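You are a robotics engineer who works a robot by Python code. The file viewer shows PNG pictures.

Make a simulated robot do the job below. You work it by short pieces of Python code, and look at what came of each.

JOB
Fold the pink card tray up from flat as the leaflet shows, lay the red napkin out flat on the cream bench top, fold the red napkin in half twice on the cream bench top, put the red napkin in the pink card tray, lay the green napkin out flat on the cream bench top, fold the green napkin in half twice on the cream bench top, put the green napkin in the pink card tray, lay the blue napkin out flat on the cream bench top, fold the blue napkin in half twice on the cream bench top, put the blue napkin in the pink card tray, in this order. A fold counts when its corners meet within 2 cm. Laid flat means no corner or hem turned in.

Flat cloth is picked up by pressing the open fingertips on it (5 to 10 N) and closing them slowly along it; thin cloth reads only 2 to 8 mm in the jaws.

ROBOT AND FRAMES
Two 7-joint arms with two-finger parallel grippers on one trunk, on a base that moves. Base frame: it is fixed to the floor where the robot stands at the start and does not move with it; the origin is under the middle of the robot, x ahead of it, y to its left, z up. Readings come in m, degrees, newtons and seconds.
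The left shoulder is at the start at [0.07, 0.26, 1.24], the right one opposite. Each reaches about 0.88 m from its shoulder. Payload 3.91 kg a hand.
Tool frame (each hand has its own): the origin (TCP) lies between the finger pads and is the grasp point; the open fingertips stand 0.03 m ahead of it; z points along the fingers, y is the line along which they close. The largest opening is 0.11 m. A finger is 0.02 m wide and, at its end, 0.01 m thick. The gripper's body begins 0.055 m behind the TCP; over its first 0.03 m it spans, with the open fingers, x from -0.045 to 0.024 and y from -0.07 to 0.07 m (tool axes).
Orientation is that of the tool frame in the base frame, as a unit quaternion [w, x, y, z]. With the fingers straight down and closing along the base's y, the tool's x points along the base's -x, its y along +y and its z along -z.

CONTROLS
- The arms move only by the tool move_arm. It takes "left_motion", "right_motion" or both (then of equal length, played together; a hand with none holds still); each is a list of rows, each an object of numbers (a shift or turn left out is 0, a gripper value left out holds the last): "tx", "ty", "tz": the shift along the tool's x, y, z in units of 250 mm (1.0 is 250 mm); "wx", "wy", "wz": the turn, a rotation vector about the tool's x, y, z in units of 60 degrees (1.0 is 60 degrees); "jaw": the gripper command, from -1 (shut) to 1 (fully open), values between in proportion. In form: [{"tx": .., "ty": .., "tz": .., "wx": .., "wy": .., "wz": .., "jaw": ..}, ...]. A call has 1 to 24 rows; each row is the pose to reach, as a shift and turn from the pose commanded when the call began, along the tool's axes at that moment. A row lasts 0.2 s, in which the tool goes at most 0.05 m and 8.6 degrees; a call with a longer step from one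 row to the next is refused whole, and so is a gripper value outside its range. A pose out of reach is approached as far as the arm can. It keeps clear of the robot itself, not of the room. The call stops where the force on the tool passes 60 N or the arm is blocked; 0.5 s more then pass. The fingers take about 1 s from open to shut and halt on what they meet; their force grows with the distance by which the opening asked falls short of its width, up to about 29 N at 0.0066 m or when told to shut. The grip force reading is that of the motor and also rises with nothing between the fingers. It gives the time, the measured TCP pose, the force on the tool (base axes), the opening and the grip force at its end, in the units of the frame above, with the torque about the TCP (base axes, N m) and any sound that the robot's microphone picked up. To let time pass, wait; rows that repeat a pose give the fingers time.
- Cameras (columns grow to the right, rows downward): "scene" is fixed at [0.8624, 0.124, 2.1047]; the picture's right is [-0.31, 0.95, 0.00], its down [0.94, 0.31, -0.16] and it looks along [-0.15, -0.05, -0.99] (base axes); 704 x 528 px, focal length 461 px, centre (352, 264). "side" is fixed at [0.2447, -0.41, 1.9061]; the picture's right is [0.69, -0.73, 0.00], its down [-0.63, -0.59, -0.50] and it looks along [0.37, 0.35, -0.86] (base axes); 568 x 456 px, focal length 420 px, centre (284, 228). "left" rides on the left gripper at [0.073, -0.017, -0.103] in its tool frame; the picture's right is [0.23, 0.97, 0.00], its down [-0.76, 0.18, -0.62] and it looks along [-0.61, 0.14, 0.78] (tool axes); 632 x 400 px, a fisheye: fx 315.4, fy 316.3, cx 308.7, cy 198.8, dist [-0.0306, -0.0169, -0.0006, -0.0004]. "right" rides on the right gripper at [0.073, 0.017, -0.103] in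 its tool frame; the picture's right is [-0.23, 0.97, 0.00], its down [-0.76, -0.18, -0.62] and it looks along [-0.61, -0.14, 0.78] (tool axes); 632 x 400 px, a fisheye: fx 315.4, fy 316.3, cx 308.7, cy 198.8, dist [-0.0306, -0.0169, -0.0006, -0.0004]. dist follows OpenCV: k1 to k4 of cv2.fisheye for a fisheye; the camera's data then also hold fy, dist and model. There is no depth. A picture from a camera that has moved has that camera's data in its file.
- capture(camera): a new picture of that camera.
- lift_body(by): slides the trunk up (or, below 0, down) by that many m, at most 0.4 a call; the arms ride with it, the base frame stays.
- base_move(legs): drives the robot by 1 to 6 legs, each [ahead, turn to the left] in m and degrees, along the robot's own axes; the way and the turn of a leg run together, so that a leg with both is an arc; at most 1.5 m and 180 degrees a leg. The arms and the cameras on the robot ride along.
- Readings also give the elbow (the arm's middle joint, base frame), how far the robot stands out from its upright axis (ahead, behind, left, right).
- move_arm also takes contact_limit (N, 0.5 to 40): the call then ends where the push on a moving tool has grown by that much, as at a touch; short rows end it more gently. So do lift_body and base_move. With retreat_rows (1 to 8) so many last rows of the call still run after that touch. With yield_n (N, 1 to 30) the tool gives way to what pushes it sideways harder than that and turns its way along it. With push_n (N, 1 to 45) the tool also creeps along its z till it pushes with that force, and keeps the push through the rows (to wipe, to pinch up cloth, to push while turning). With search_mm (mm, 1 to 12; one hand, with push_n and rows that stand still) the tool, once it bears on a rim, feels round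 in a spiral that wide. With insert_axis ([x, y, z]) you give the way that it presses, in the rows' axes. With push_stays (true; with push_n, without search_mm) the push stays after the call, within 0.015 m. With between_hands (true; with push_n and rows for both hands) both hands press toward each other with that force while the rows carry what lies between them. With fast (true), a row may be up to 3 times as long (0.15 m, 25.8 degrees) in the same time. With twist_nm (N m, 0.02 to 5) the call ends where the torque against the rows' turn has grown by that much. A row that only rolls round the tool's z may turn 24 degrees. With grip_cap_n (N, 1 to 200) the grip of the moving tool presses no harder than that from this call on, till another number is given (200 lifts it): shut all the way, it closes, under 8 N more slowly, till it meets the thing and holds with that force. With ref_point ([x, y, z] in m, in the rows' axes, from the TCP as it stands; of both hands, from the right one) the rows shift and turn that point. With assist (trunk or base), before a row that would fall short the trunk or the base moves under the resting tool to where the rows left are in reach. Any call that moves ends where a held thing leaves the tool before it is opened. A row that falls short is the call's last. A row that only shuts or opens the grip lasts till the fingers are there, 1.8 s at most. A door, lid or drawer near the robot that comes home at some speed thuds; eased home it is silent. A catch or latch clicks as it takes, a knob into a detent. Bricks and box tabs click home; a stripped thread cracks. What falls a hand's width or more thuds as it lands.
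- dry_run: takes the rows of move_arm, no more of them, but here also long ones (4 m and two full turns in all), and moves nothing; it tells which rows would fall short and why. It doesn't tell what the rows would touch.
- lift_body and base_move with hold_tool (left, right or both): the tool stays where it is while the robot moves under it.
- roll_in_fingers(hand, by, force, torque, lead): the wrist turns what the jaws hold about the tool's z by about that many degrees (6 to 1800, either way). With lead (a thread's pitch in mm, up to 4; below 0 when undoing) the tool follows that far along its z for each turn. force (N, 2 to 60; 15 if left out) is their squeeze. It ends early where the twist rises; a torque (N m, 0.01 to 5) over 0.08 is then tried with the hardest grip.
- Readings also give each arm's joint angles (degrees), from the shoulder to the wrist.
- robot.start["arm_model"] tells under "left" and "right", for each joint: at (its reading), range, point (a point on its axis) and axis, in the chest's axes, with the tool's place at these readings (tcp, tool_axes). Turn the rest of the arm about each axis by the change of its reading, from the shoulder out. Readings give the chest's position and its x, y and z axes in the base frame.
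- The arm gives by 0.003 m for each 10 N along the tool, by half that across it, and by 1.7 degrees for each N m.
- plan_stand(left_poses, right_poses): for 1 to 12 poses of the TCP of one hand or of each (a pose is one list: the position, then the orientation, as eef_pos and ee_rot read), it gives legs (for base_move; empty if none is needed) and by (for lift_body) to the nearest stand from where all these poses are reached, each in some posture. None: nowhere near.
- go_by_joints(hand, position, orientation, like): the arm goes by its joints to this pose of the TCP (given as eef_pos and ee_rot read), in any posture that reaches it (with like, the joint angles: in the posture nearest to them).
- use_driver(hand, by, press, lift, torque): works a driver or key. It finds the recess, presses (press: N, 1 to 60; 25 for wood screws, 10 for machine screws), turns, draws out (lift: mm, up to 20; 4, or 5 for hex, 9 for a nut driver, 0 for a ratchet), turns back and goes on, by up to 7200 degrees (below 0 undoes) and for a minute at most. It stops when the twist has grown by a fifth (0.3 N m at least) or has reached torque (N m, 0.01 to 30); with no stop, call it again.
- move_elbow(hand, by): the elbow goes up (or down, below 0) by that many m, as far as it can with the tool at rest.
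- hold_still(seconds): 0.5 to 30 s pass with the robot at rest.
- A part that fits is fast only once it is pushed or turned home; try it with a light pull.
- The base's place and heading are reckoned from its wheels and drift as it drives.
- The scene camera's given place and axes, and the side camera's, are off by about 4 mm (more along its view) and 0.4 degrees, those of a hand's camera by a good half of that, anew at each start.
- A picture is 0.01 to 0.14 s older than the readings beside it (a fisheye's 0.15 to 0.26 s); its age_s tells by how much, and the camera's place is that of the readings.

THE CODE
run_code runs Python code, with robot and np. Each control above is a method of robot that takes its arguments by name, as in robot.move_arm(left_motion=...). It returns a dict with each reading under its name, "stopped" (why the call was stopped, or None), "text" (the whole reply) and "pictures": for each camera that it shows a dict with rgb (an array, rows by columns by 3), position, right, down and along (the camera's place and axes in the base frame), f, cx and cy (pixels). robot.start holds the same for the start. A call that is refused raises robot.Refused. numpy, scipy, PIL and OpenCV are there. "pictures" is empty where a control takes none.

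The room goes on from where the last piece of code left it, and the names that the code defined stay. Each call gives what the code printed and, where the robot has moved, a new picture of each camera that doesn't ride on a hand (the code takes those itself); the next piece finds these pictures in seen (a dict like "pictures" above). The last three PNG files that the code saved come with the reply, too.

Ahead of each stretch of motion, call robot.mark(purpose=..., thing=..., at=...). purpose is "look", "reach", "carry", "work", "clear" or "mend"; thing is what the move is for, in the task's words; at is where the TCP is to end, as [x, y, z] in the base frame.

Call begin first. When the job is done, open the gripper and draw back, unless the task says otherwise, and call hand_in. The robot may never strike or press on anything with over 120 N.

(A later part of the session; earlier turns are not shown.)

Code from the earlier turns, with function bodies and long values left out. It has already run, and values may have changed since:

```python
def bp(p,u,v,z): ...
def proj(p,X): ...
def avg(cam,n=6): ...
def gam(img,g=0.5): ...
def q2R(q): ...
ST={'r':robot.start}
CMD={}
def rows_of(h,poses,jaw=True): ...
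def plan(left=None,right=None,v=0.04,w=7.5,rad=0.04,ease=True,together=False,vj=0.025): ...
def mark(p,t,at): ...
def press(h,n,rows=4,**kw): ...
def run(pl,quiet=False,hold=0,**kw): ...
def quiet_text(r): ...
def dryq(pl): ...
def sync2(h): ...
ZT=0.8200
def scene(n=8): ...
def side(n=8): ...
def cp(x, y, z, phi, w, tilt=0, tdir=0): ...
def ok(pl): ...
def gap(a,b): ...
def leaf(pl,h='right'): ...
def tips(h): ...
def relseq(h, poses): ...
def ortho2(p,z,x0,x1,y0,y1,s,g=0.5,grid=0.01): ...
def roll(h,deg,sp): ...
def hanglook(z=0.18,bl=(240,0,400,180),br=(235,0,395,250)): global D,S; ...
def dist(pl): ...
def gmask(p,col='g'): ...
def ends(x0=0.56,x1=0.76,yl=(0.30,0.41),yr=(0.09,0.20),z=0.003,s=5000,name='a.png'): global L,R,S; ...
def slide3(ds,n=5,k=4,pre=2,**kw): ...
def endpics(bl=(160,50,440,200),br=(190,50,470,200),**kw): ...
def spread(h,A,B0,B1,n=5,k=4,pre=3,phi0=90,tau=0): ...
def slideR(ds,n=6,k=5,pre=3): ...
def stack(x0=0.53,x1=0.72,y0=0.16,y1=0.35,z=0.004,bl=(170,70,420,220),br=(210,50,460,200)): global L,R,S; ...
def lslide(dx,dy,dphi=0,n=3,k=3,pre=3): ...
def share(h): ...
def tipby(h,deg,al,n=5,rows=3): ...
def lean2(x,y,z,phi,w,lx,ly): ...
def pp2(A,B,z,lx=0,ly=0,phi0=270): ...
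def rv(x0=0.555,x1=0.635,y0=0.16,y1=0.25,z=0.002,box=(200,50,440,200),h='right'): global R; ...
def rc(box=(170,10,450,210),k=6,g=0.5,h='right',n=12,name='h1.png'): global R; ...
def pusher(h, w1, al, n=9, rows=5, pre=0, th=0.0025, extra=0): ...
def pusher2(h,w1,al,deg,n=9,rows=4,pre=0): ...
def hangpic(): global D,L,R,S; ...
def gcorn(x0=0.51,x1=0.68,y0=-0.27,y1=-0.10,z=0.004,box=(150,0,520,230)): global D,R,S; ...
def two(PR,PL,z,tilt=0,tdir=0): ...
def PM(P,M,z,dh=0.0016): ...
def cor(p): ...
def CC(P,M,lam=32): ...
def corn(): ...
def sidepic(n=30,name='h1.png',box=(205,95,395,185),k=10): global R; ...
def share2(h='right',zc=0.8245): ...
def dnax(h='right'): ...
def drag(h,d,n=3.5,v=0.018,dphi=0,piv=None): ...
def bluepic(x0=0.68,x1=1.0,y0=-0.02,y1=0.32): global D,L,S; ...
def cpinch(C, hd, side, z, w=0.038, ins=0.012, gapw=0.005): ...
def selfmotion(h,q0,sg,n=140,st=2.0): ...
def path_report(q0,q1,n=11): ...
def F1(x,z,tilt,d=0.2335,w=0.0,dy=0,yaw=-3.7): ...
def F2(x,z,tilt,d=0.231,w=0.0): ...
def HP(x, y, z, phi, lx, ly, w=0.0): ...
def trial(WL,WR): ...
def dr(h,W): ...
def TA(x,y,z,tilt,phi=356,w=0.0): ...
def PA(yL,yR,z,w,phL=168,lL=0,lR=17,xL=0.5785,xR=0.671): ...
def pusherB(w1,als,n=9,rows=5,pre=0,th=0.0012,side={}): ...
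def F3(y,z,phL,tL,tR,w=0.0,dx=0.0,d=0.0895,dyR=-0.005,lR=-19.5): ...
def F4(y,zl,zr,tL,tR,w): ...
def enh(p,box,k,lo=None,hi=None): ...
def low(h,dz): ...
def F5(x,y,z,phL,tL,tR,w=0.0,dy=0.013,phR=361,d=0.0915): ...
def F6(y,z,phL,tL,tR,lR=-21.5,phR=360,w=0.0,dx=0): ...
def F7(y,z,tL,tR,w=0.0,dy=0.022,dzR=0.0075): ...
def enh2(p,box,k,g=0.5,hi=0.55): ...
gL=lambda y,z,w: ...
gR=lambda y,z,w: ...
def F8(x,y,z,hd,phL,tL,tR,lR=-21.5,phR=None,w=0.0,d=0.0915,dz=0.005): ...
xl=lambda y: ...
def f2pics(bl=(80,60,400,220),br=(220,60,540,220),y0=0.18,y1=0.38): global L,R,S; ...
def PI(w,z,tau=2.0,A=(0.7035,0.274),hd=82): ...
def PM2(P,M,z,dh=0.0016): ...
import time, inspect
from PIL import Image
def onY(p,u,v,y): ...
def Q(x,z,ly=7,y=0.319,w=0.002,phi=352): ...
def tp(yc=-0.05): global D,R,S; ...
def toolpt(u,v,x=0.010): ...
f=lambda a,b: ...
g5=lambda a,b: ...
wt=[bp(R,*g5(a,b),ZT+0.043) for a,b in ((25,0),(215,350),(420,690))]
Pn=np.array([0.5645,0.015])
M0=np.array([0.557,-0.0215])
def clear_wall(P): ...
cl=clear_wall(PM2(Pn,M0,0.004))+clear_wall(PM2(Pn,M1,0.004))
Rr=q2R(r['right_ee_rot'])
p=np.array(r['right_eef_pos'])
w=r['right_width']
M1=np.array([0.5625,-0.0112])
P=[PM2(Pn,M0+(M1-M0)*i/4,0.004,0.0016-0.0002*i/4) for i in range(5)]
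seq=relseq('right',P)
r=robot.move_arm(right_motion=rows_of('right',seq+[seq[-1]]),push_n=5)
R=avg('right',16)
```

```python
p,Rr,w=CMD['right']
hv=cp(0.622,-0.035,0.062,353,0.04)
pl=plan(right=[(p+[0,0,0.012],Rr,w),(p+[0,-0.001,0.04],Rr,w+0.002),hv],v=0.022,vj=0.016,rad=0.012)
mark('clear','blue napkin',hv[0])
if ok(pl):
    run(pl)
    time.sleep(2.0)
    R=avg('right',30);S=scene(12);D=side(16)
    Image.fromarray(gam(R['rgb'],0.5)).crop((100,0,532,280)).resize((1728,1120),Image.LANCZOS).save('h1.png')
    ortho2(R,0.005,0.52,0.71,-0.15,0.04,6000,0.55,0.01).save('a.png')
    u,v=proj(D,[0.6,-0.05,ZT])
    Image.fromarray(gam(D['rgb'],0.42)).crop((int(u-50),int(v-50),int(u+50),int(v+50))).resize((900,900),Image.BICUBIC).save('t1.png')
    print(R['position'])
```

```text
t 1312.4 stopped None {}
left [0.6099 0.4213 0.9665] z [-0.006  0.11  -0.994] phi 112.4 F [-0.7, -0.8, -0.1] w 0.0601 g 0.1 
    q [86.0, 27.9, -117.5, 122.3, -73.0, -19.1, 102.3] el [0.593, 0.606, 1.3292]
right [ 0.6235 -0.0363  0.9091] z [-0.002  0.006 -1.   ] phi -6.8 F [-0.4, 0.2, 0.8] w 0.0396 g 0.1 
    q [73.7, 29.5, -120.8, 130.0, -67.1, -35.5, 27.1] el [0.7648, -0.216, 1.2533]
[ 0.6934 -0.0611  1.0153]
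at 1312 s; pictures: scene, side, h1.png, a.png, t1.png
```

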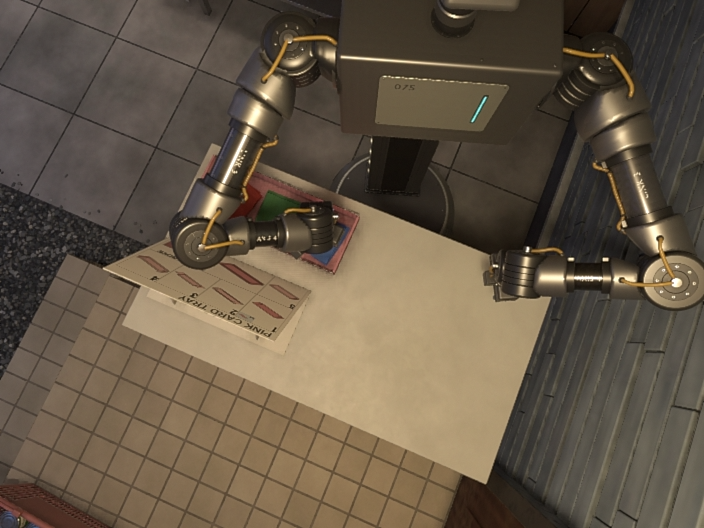

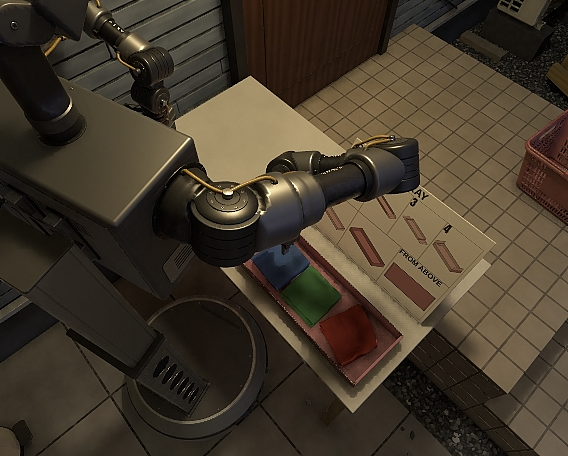

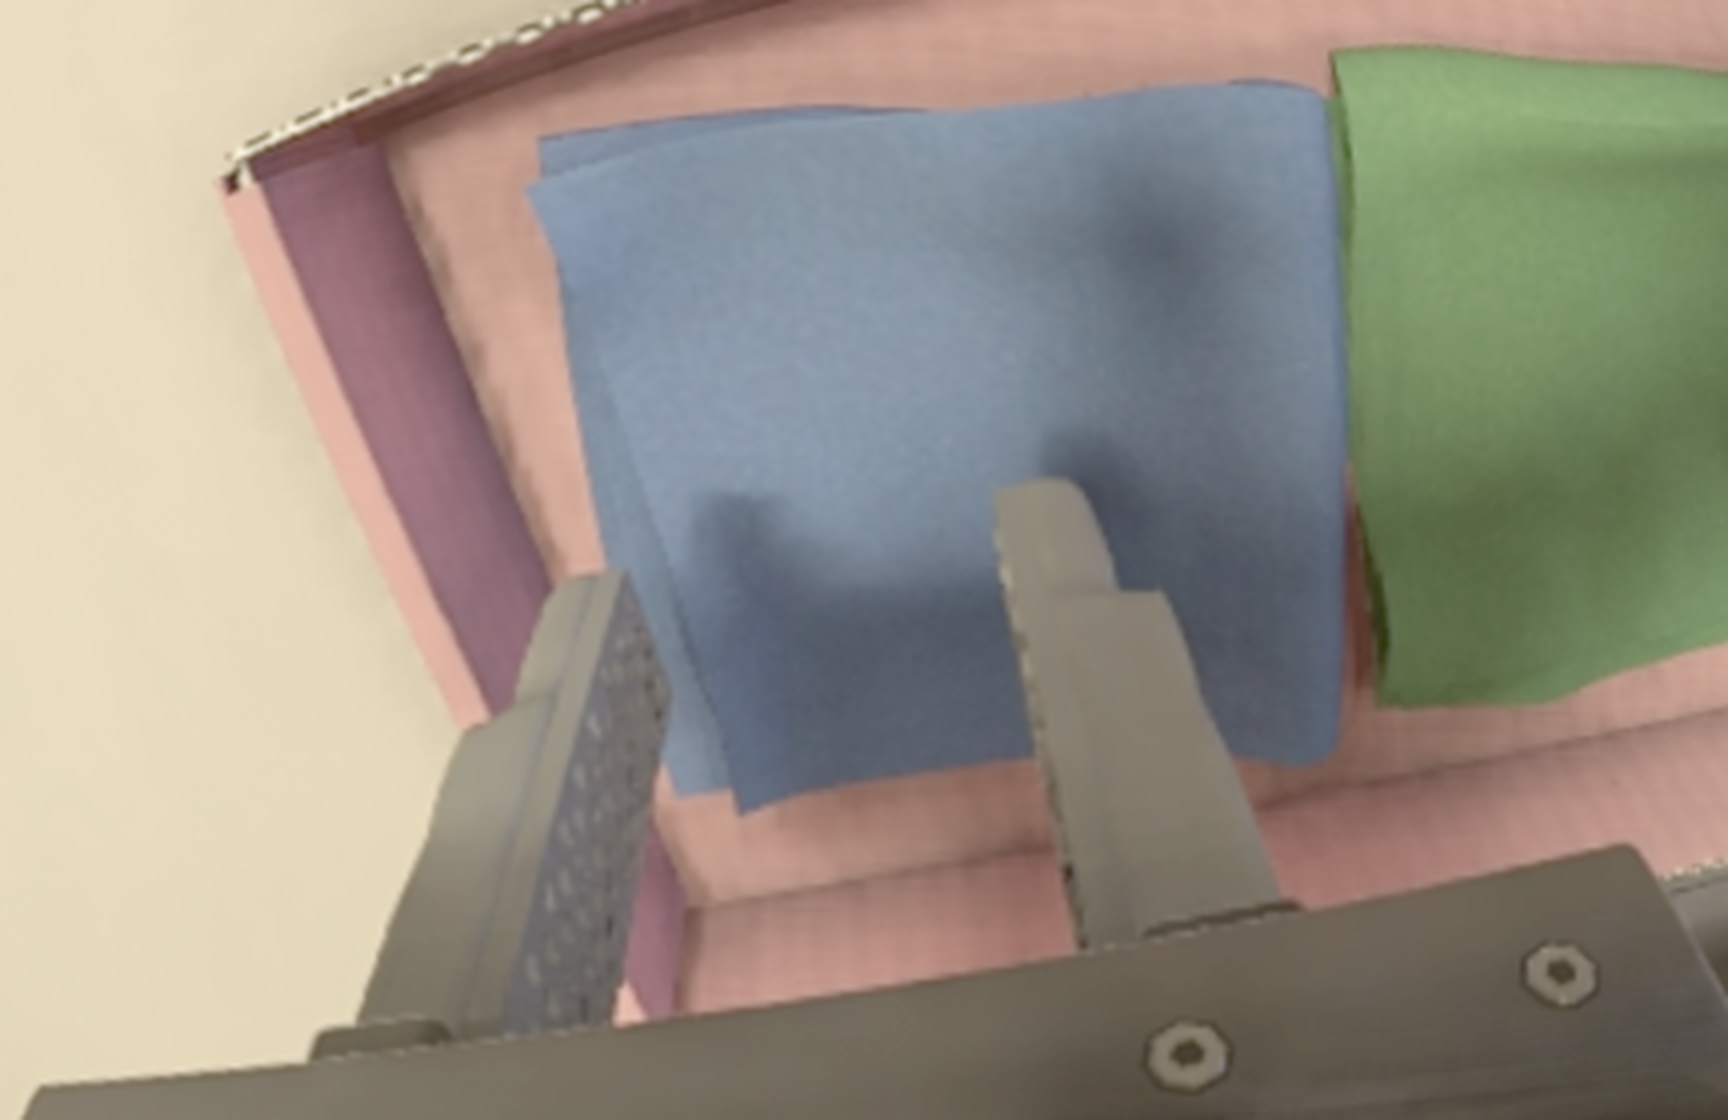

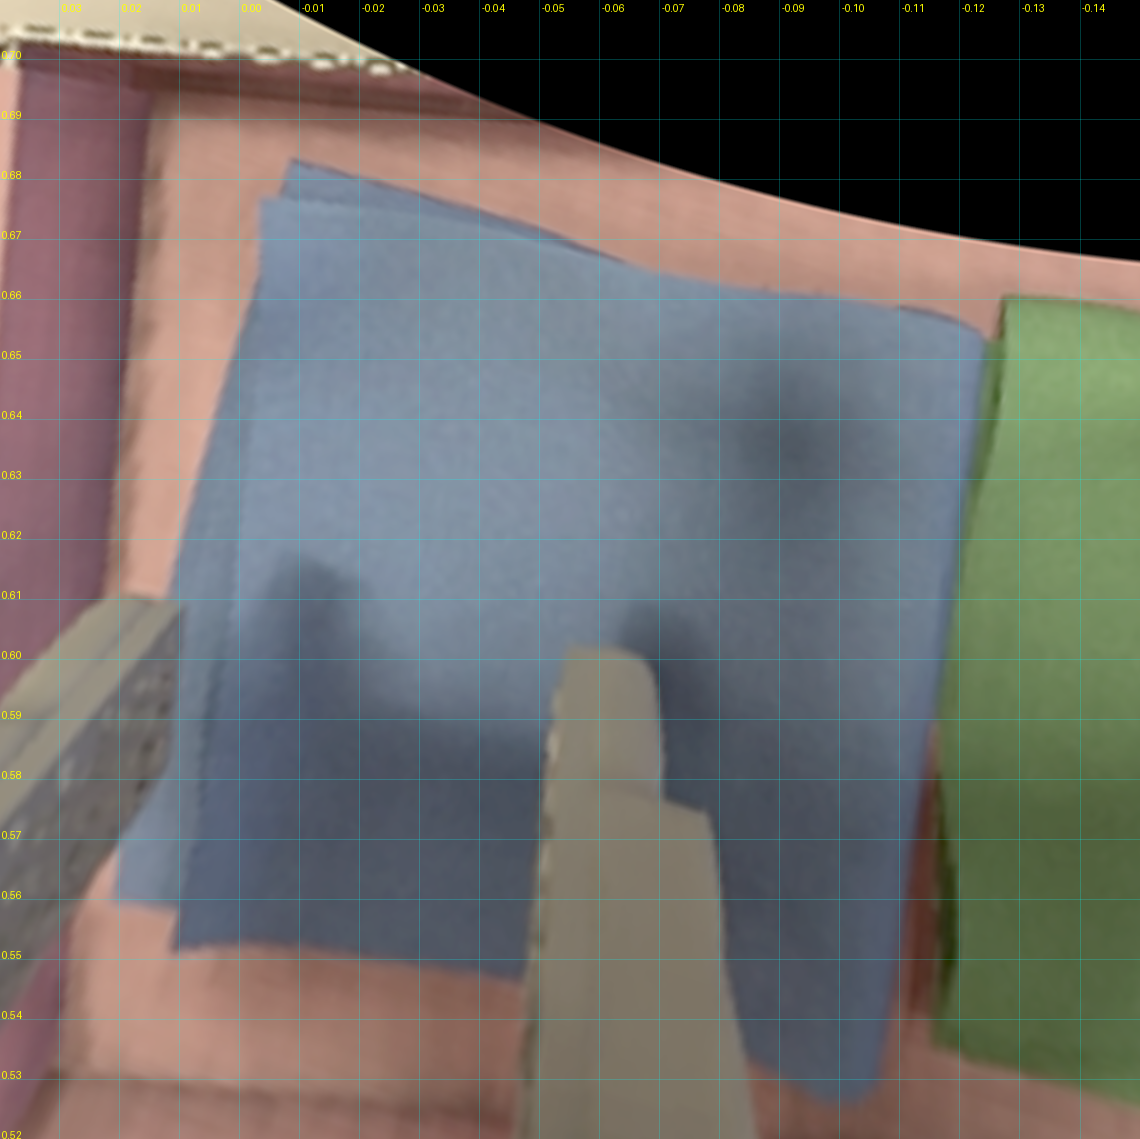

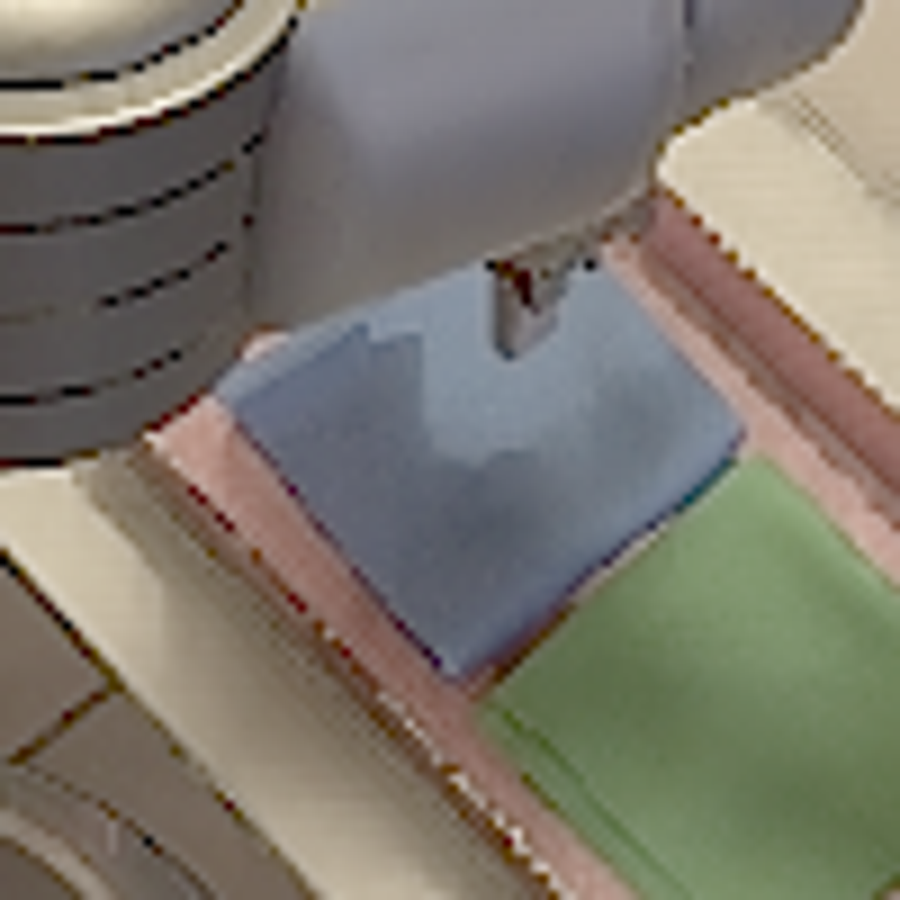

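```python
from scipy.ndimage import gaussian_filter
ps=[robot.capture(camera='right')['pictures']['right'] for i in range(80)]
Rf=np.mean([q['rgb'].astype(float) for q in ps],0); R=dict(ps[0]); R['rgb']=Rf.round().astype(np.uint8)
g=Rf[20:225,225:330];Y=g@[0.299,0.587,0.114];l=np.log(Y+5);d=gaussian_filter(l,0.5)-gaussian_filter(l,4)
a=Image.fromarray(np.clip(128+7*255*d,0,255).astype(np.uint8)).resize((105*8,205*8),Image.BICUBIC).convert('RGB')
b=Image.fromarray(np.clip((g/150)**0.7*255,0,255).astype(np.uint8)).resize(a.size,Image.BICUBIC)
im=Image.new('RGB',(a.width*2,a.height));im.paste(b,(0,0));im.paste(a,(a.width,0));im.save('h1.png')
ps=[robot.capture(camera='side')['pictures']['side'] for i in range(60)]
Df=np.mean([q['rgb'].astype(float) for q in ps],0)
g=Df[245:295,245:300];Image.fromarray(np.clip((g/110)**0.6*255,0,255).astype(np.uint8)).resize((55*20,50*20),Image.BICUBIC).save('t1.png')
```

```text
at 1312 s; pictures: h1.png, t1.png
```

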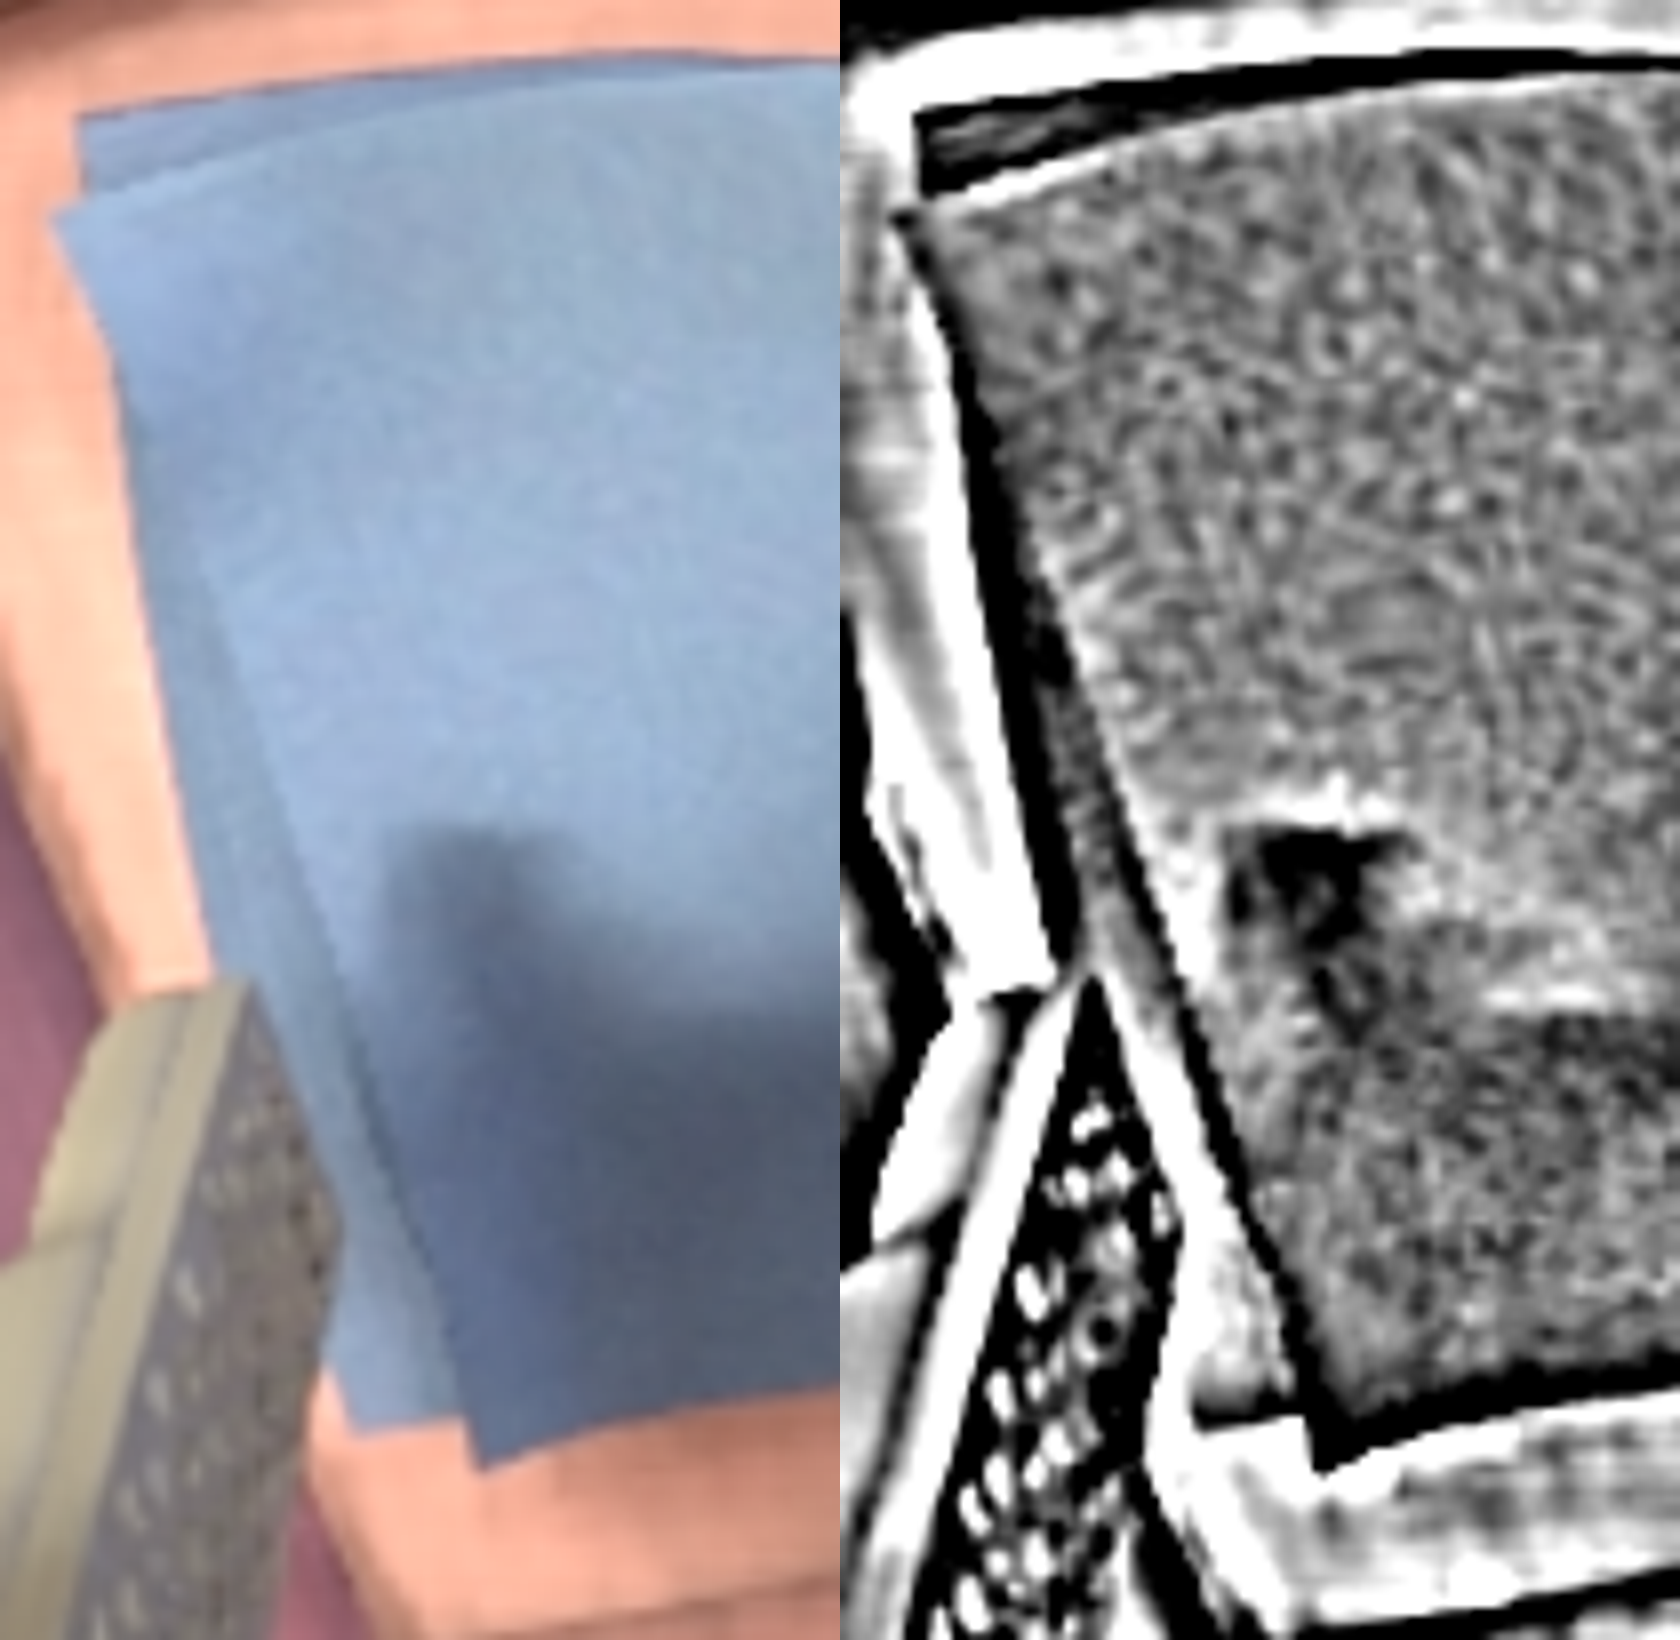

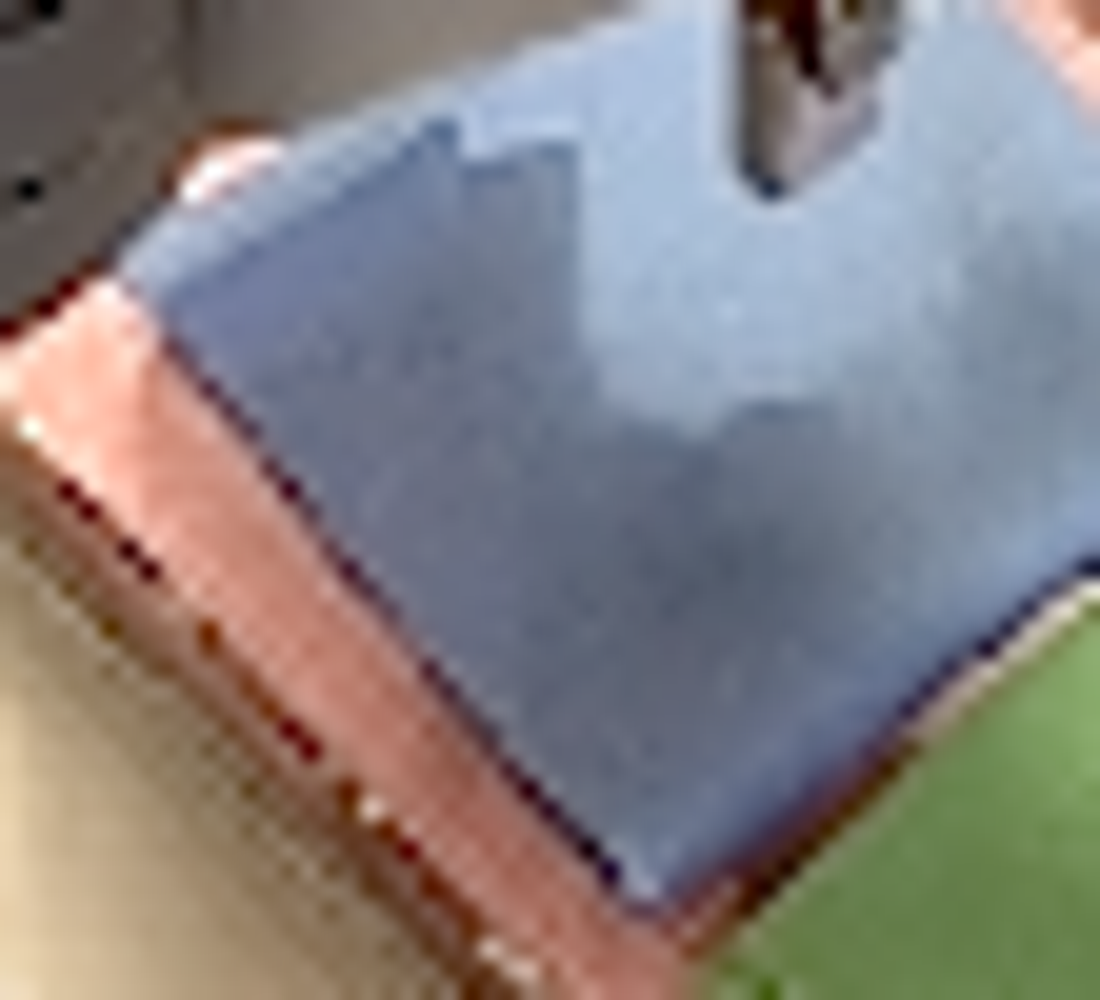

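```python
hv=cp(0.572,0.122,0.07,356,0.08)
pl=plan(right=[hv],v=0.04,vj=0.016)
print(dryq(pl),min(gap(tuple(CMD['left']),b) for b in pl['right']),leaf(pl))
mark('clear','blue napkin',hv[0])
if ok(pl):
    run(pl)
    time.sleep(1.0)
    ps=[robot.capture(camera='right')['pictures']['right'] for i in range(60)]
    Rf=np.mean([q['rgb'].astype(float) for q in ps],0); R=dict(ps[0]); R['rgb']=Rf.round().astype(np.uint8)
    u,v=proj(R,[0.575,0.008,ZT+0.006]);print(u,v,R['position'])
    g=Rf[max(0,int(v-80)):int(v+45),int(u-40):int(u+50)]
    Image.fromarray(np.clip((g/130)**0.6*255,0,255).astype(np.uint8)).resize((g.shape[1]*13,g.shape[0]*13),Image.BICUBIC).save('h1.png')
    Image.fromarray(gam(R['rgb'],0.55)).resize((1580,1000),Image.LANCZOS).save('a.png')
```

```text
every row is in reach 0.15549956349928173 0.177
t 1314.0 stopped None {}
left [0.6098 0.4211 0.9667] z [-0.006  0.11  -0.994] phi 112.4 F [0.6, 0.0, 0.3] w 0.0601 g 0.1 
    q [85.9, 27.9, -117.5, 122.2, -73.0, -19.2, 102.2] el [0.593, 0.606, 1.3292]
right [0.5723 0.122  0.9204] z [ 0.     0.002 -1.   ] phi -4.0 F [0.2, 0.1, -0.2] w 0.0799 g 0.0 
    q [76.3, -2.1, -119.9, 120.1, -70.7, -26.5, 48.7] el [0.7554, -0.0047, 1.2622]
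466.5321382157066 61.230778382355226 [0.6431 0.0987 1.0236]
at 1314 s; pictures: scene, side, h1.png, a.png
```

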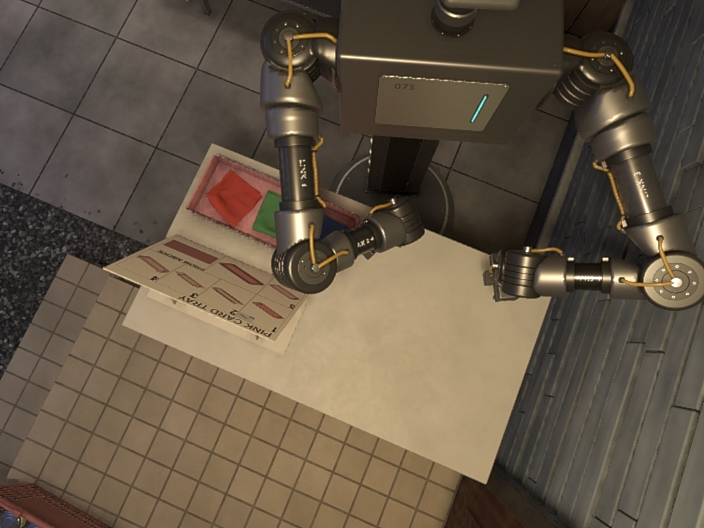

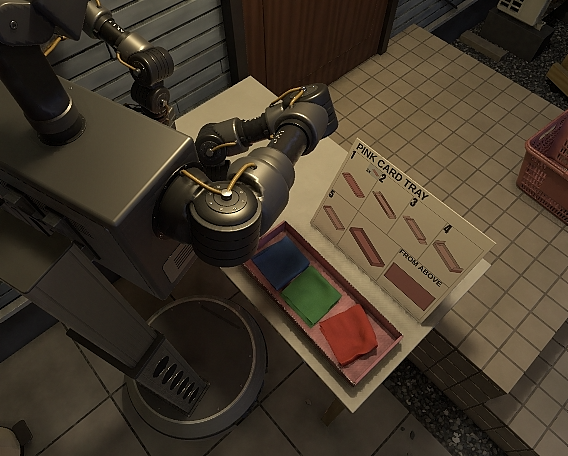

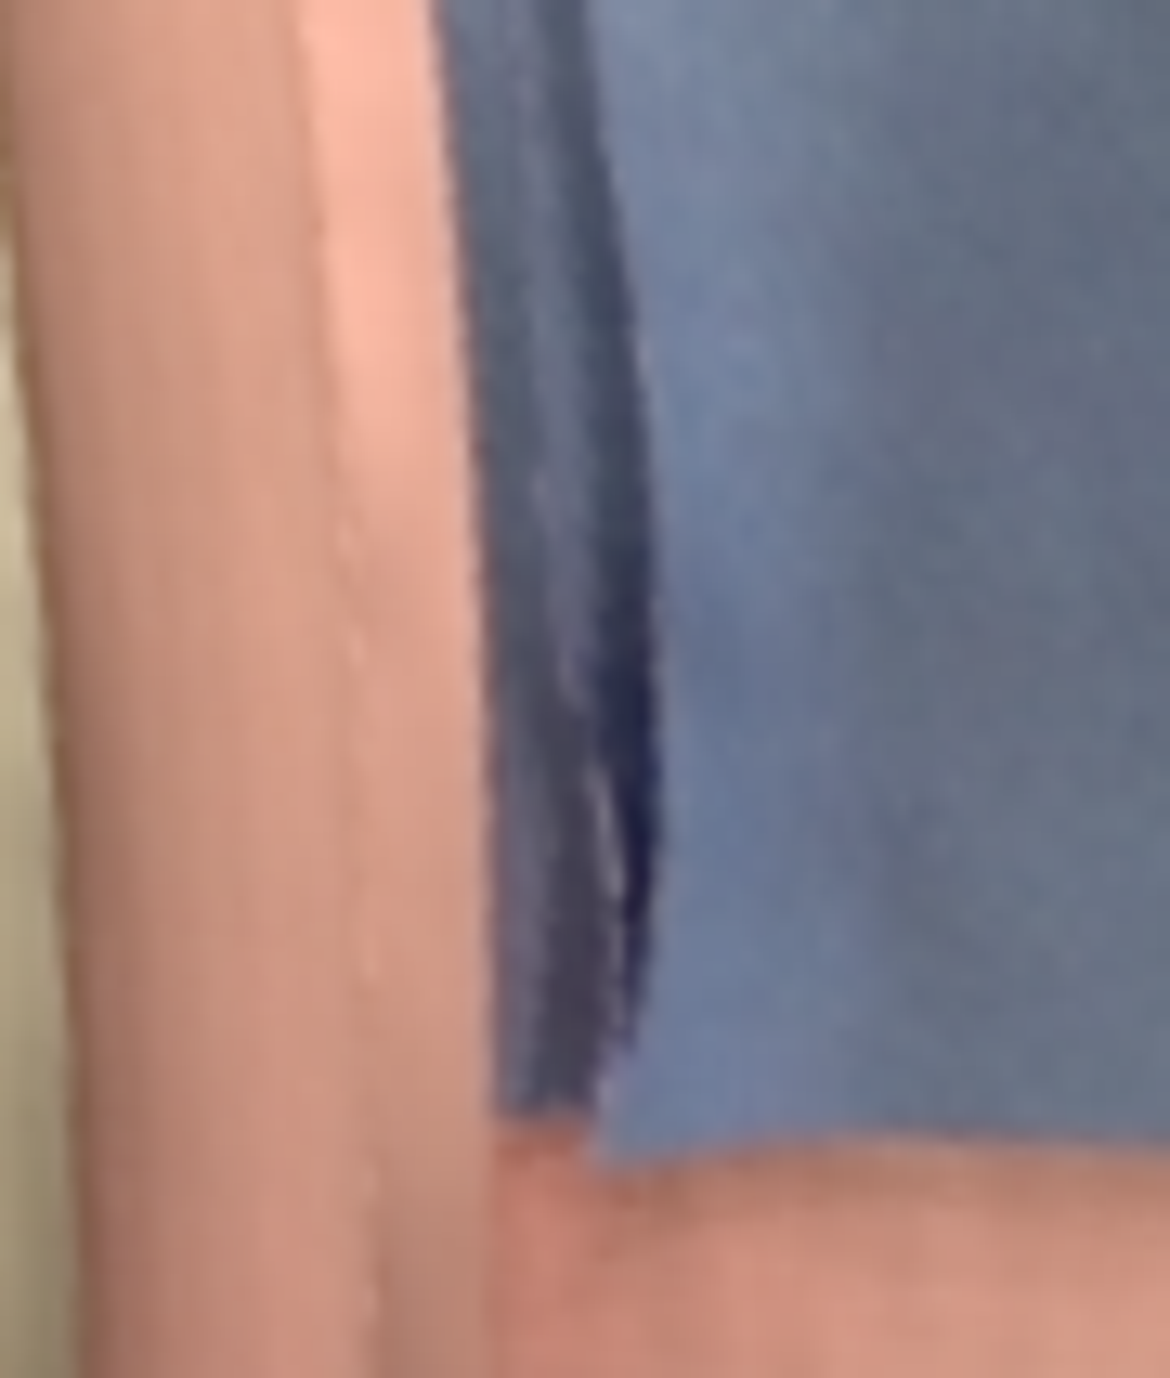

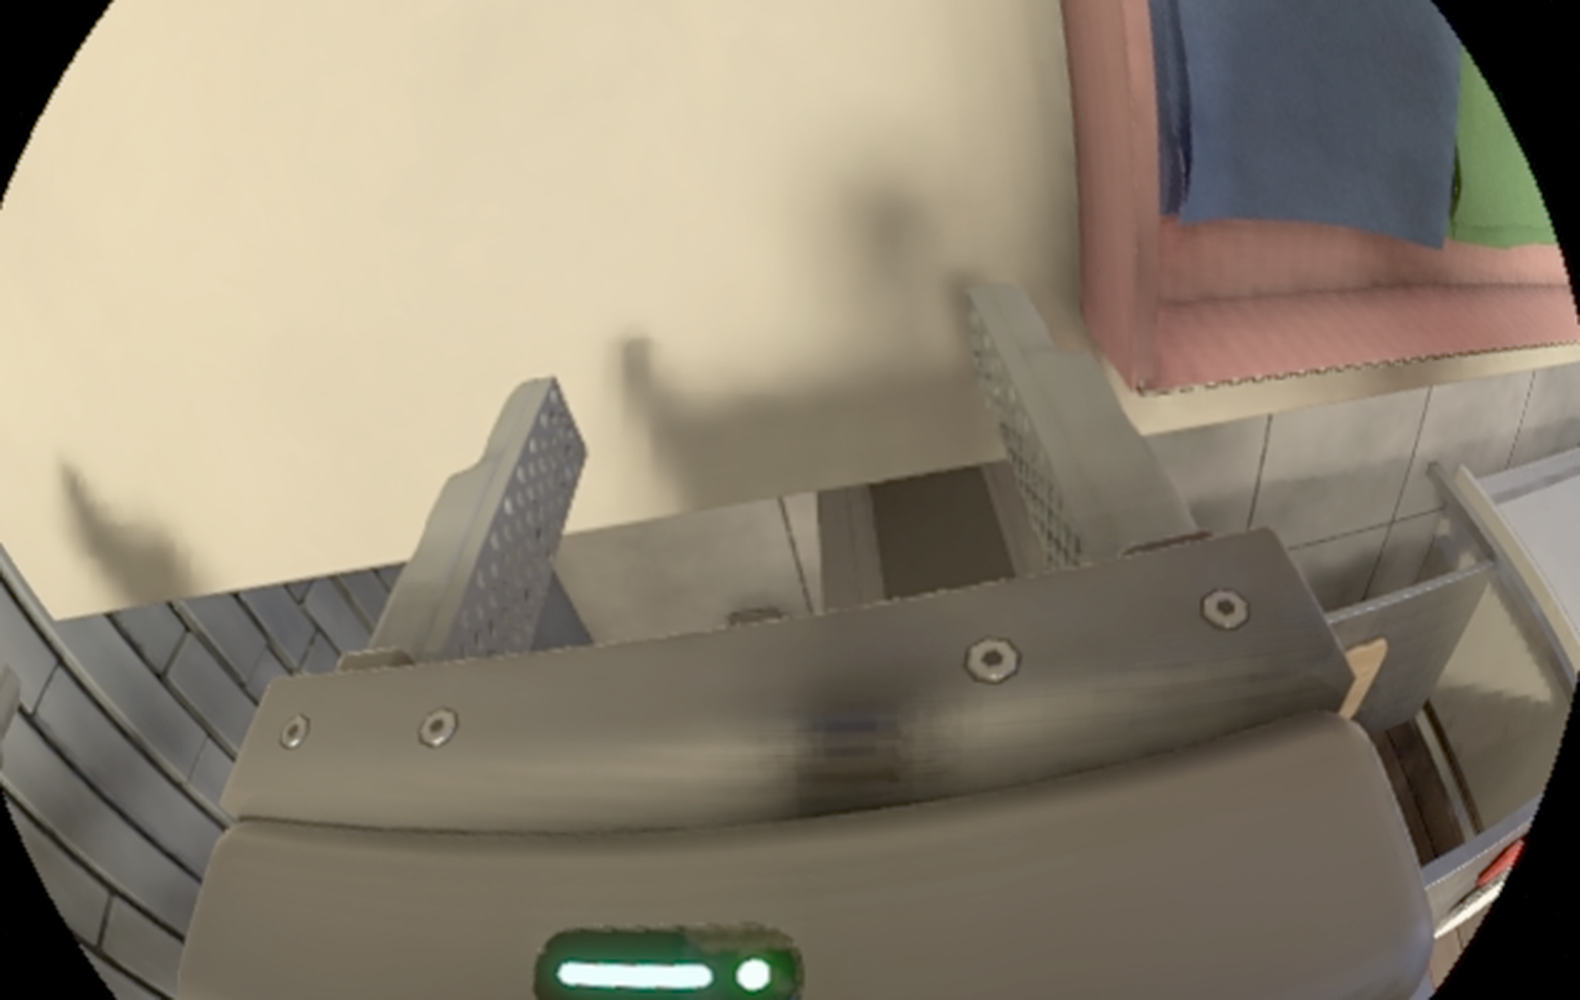

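```python
hv=cp(0.575,0.20,0.15,356,0.09)
pl=plan(right=[hv],v=0.04,vj=0.016)
g_=min(gap(tuple(CMD['left']),b) for b in pl['right']);print(dryq(pl),g_,leaf(pl))
mark('clear','pink card tray',hv[0])
if ok(pl) and g_>0.04:
    run(pl)
time.sleep(1.5)
S=scene(24);D=side(30)
a=ortho2(D,0.006,0.46,0.73,-0.45,0.07,3600,0.42,0.02);a.save('a.png')
b=ortho2(S,0.006,0.46,0.73,-0.45,0.07,3600,0.55,0.02);b.save('c.png')
```

```text
every row is in reach 0.07499090708085981 0.244
t 1315.9 stopped None {}
left [0.6098 0.4214 0.9665] z [-0.006  0.11  -0.994] phi 112.4 F [0.0, -0.2, -0.5] w 0.0601 g 0.1 
    q [85.6, 27.9, -117.6, 121.8, -72.8, -19.5, 101.9] el [0.5918, 0.6052, 1.3281]
right [0.5742 0.1985 0.9996] z [ 0.     0.002 -1.   ] phi -4.0 F [-0.4, -0.1, -0.4] w 0.0899 g 0.1 
    q [87.9, -11.5, -111.9, 116.5, -71.4, -11.4, 53.9] el [0.7456, 0.0553, 1.3443]
at 1316 s; pictures: scene, side, a.png, c.png
```

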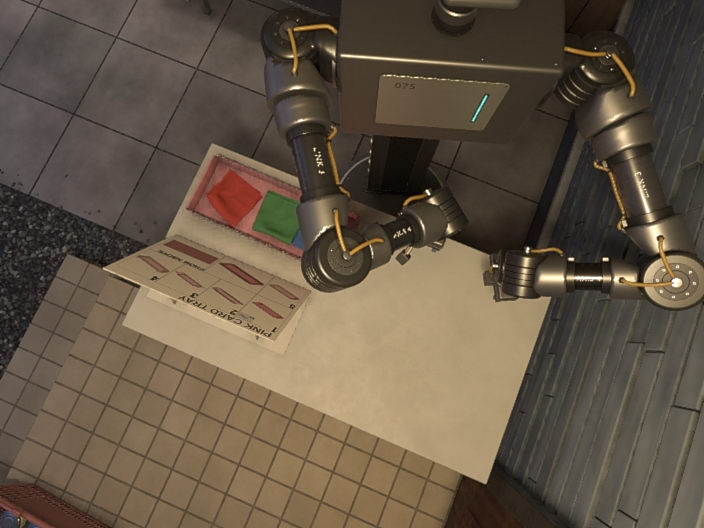

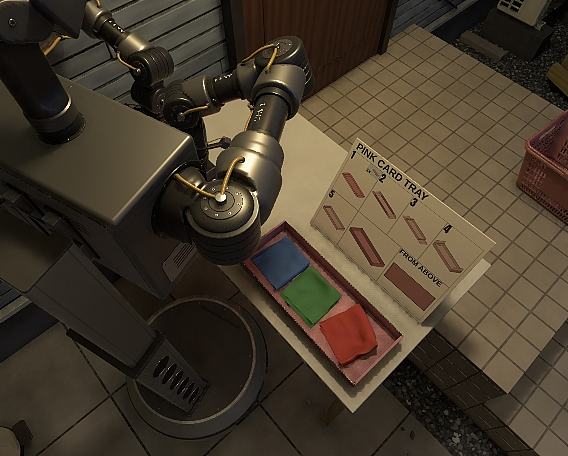

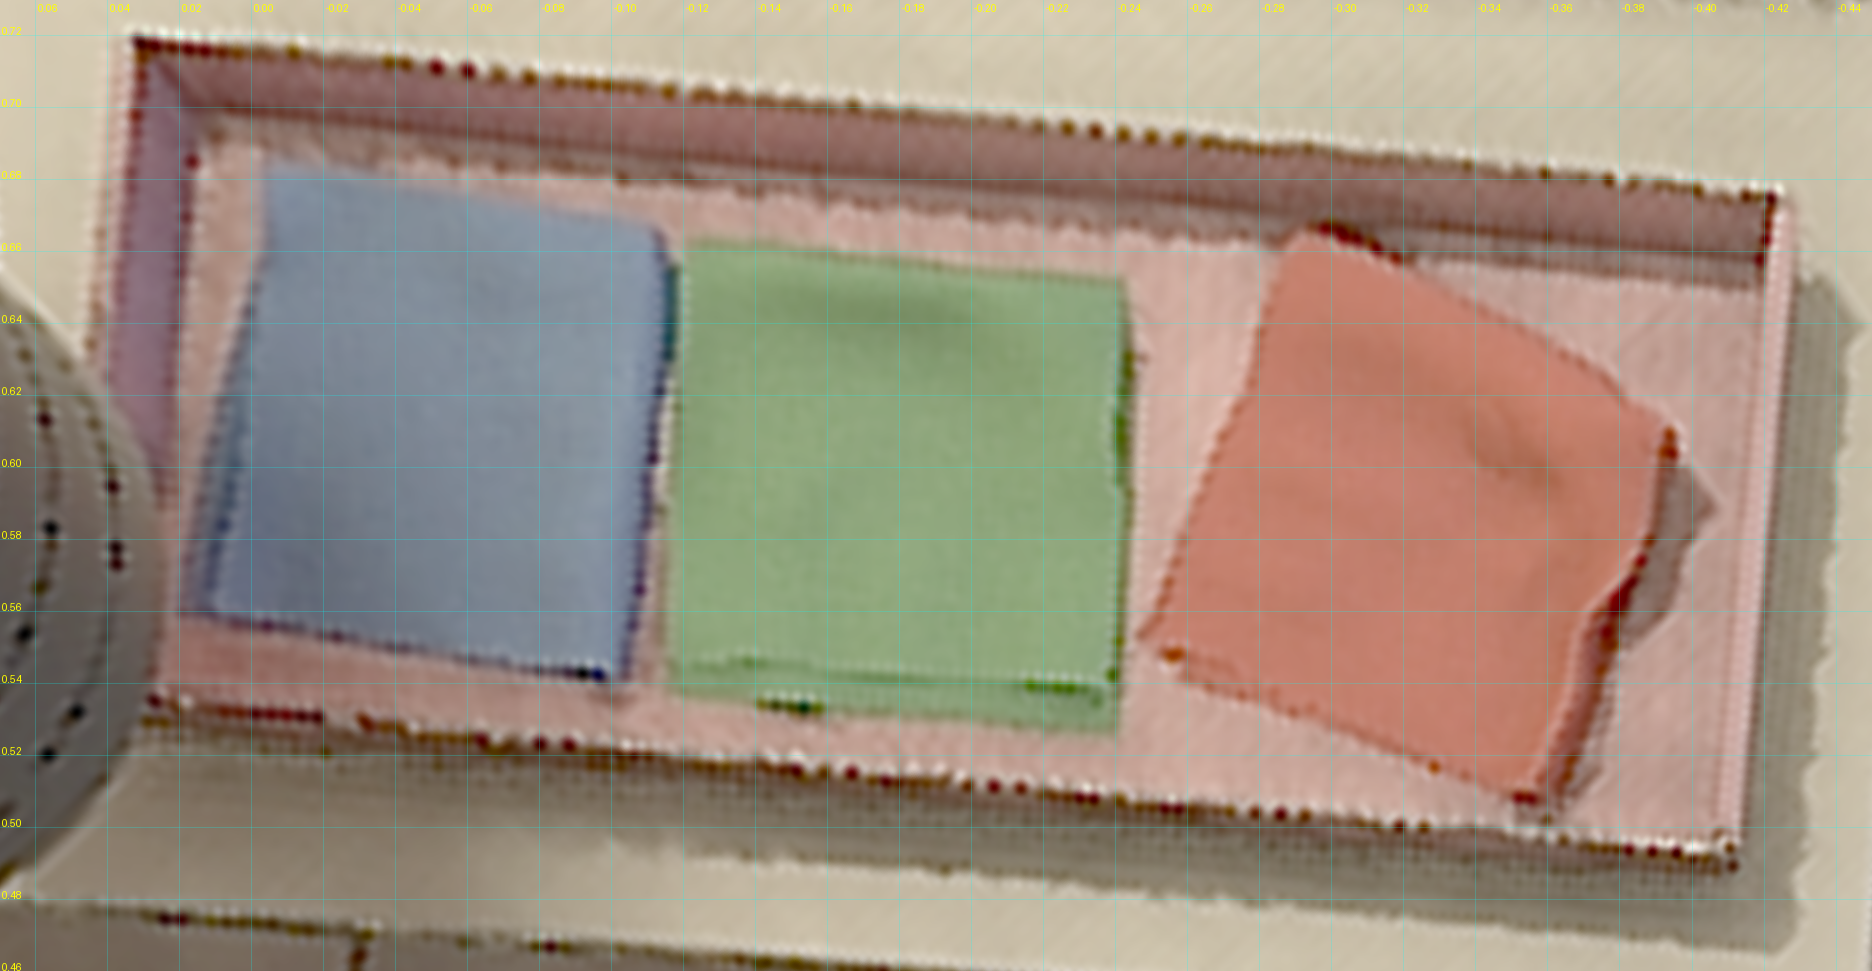

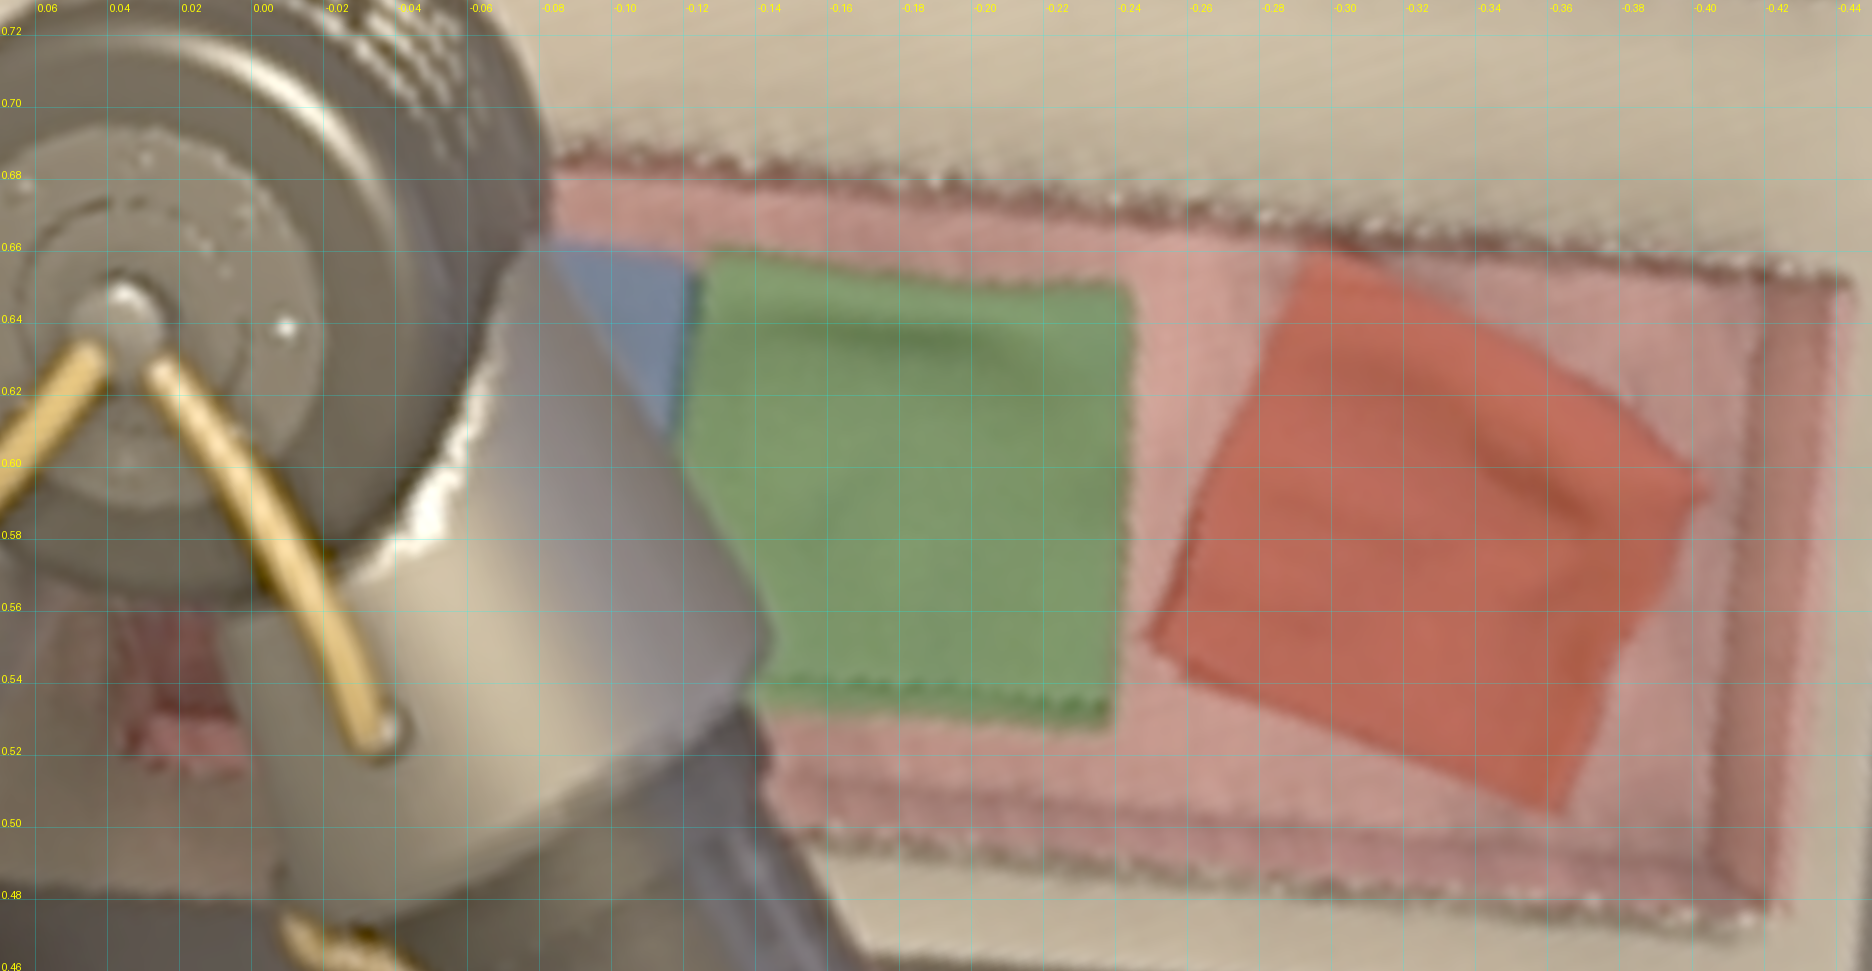

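```python
S=avg('scene',60);D=avg('side',60)
ims=[ortho2(p,0.004,0.485,0.585,-0.40,-0.225,5400,g,0.01) for p,g in ((S,0.6),(D,0.45))]
im=Image.new('RGB',(ims[0].width*2,ims[0].height));im.paste(ims[0],(0,0));im.paste(ims[1],(ims[0].width,0));im.save('a.png')
out=[]
for p,g in ((S,0.6),(D,0.45)):
    u,v=proj(p,[0.52,-0.36,ZT+0.008]);b=(int(u-14),int(v-14),int(u+14),int(v+14));print(b)
    out.append(Image.fromarray(gam(p['rgb'],g)).crop(b).resize((840,840),Image.BICUBIC))
im=Image.new('RGB',(1680,840));im.paste(out[0],(0,0));im.paste(out[1],(840,0));im.save('t1.png')
```

```text
(215, 156, 243, 184)
(331, 350, 359, 378)
at 1316 s; pictures: a.png, t1.png
```

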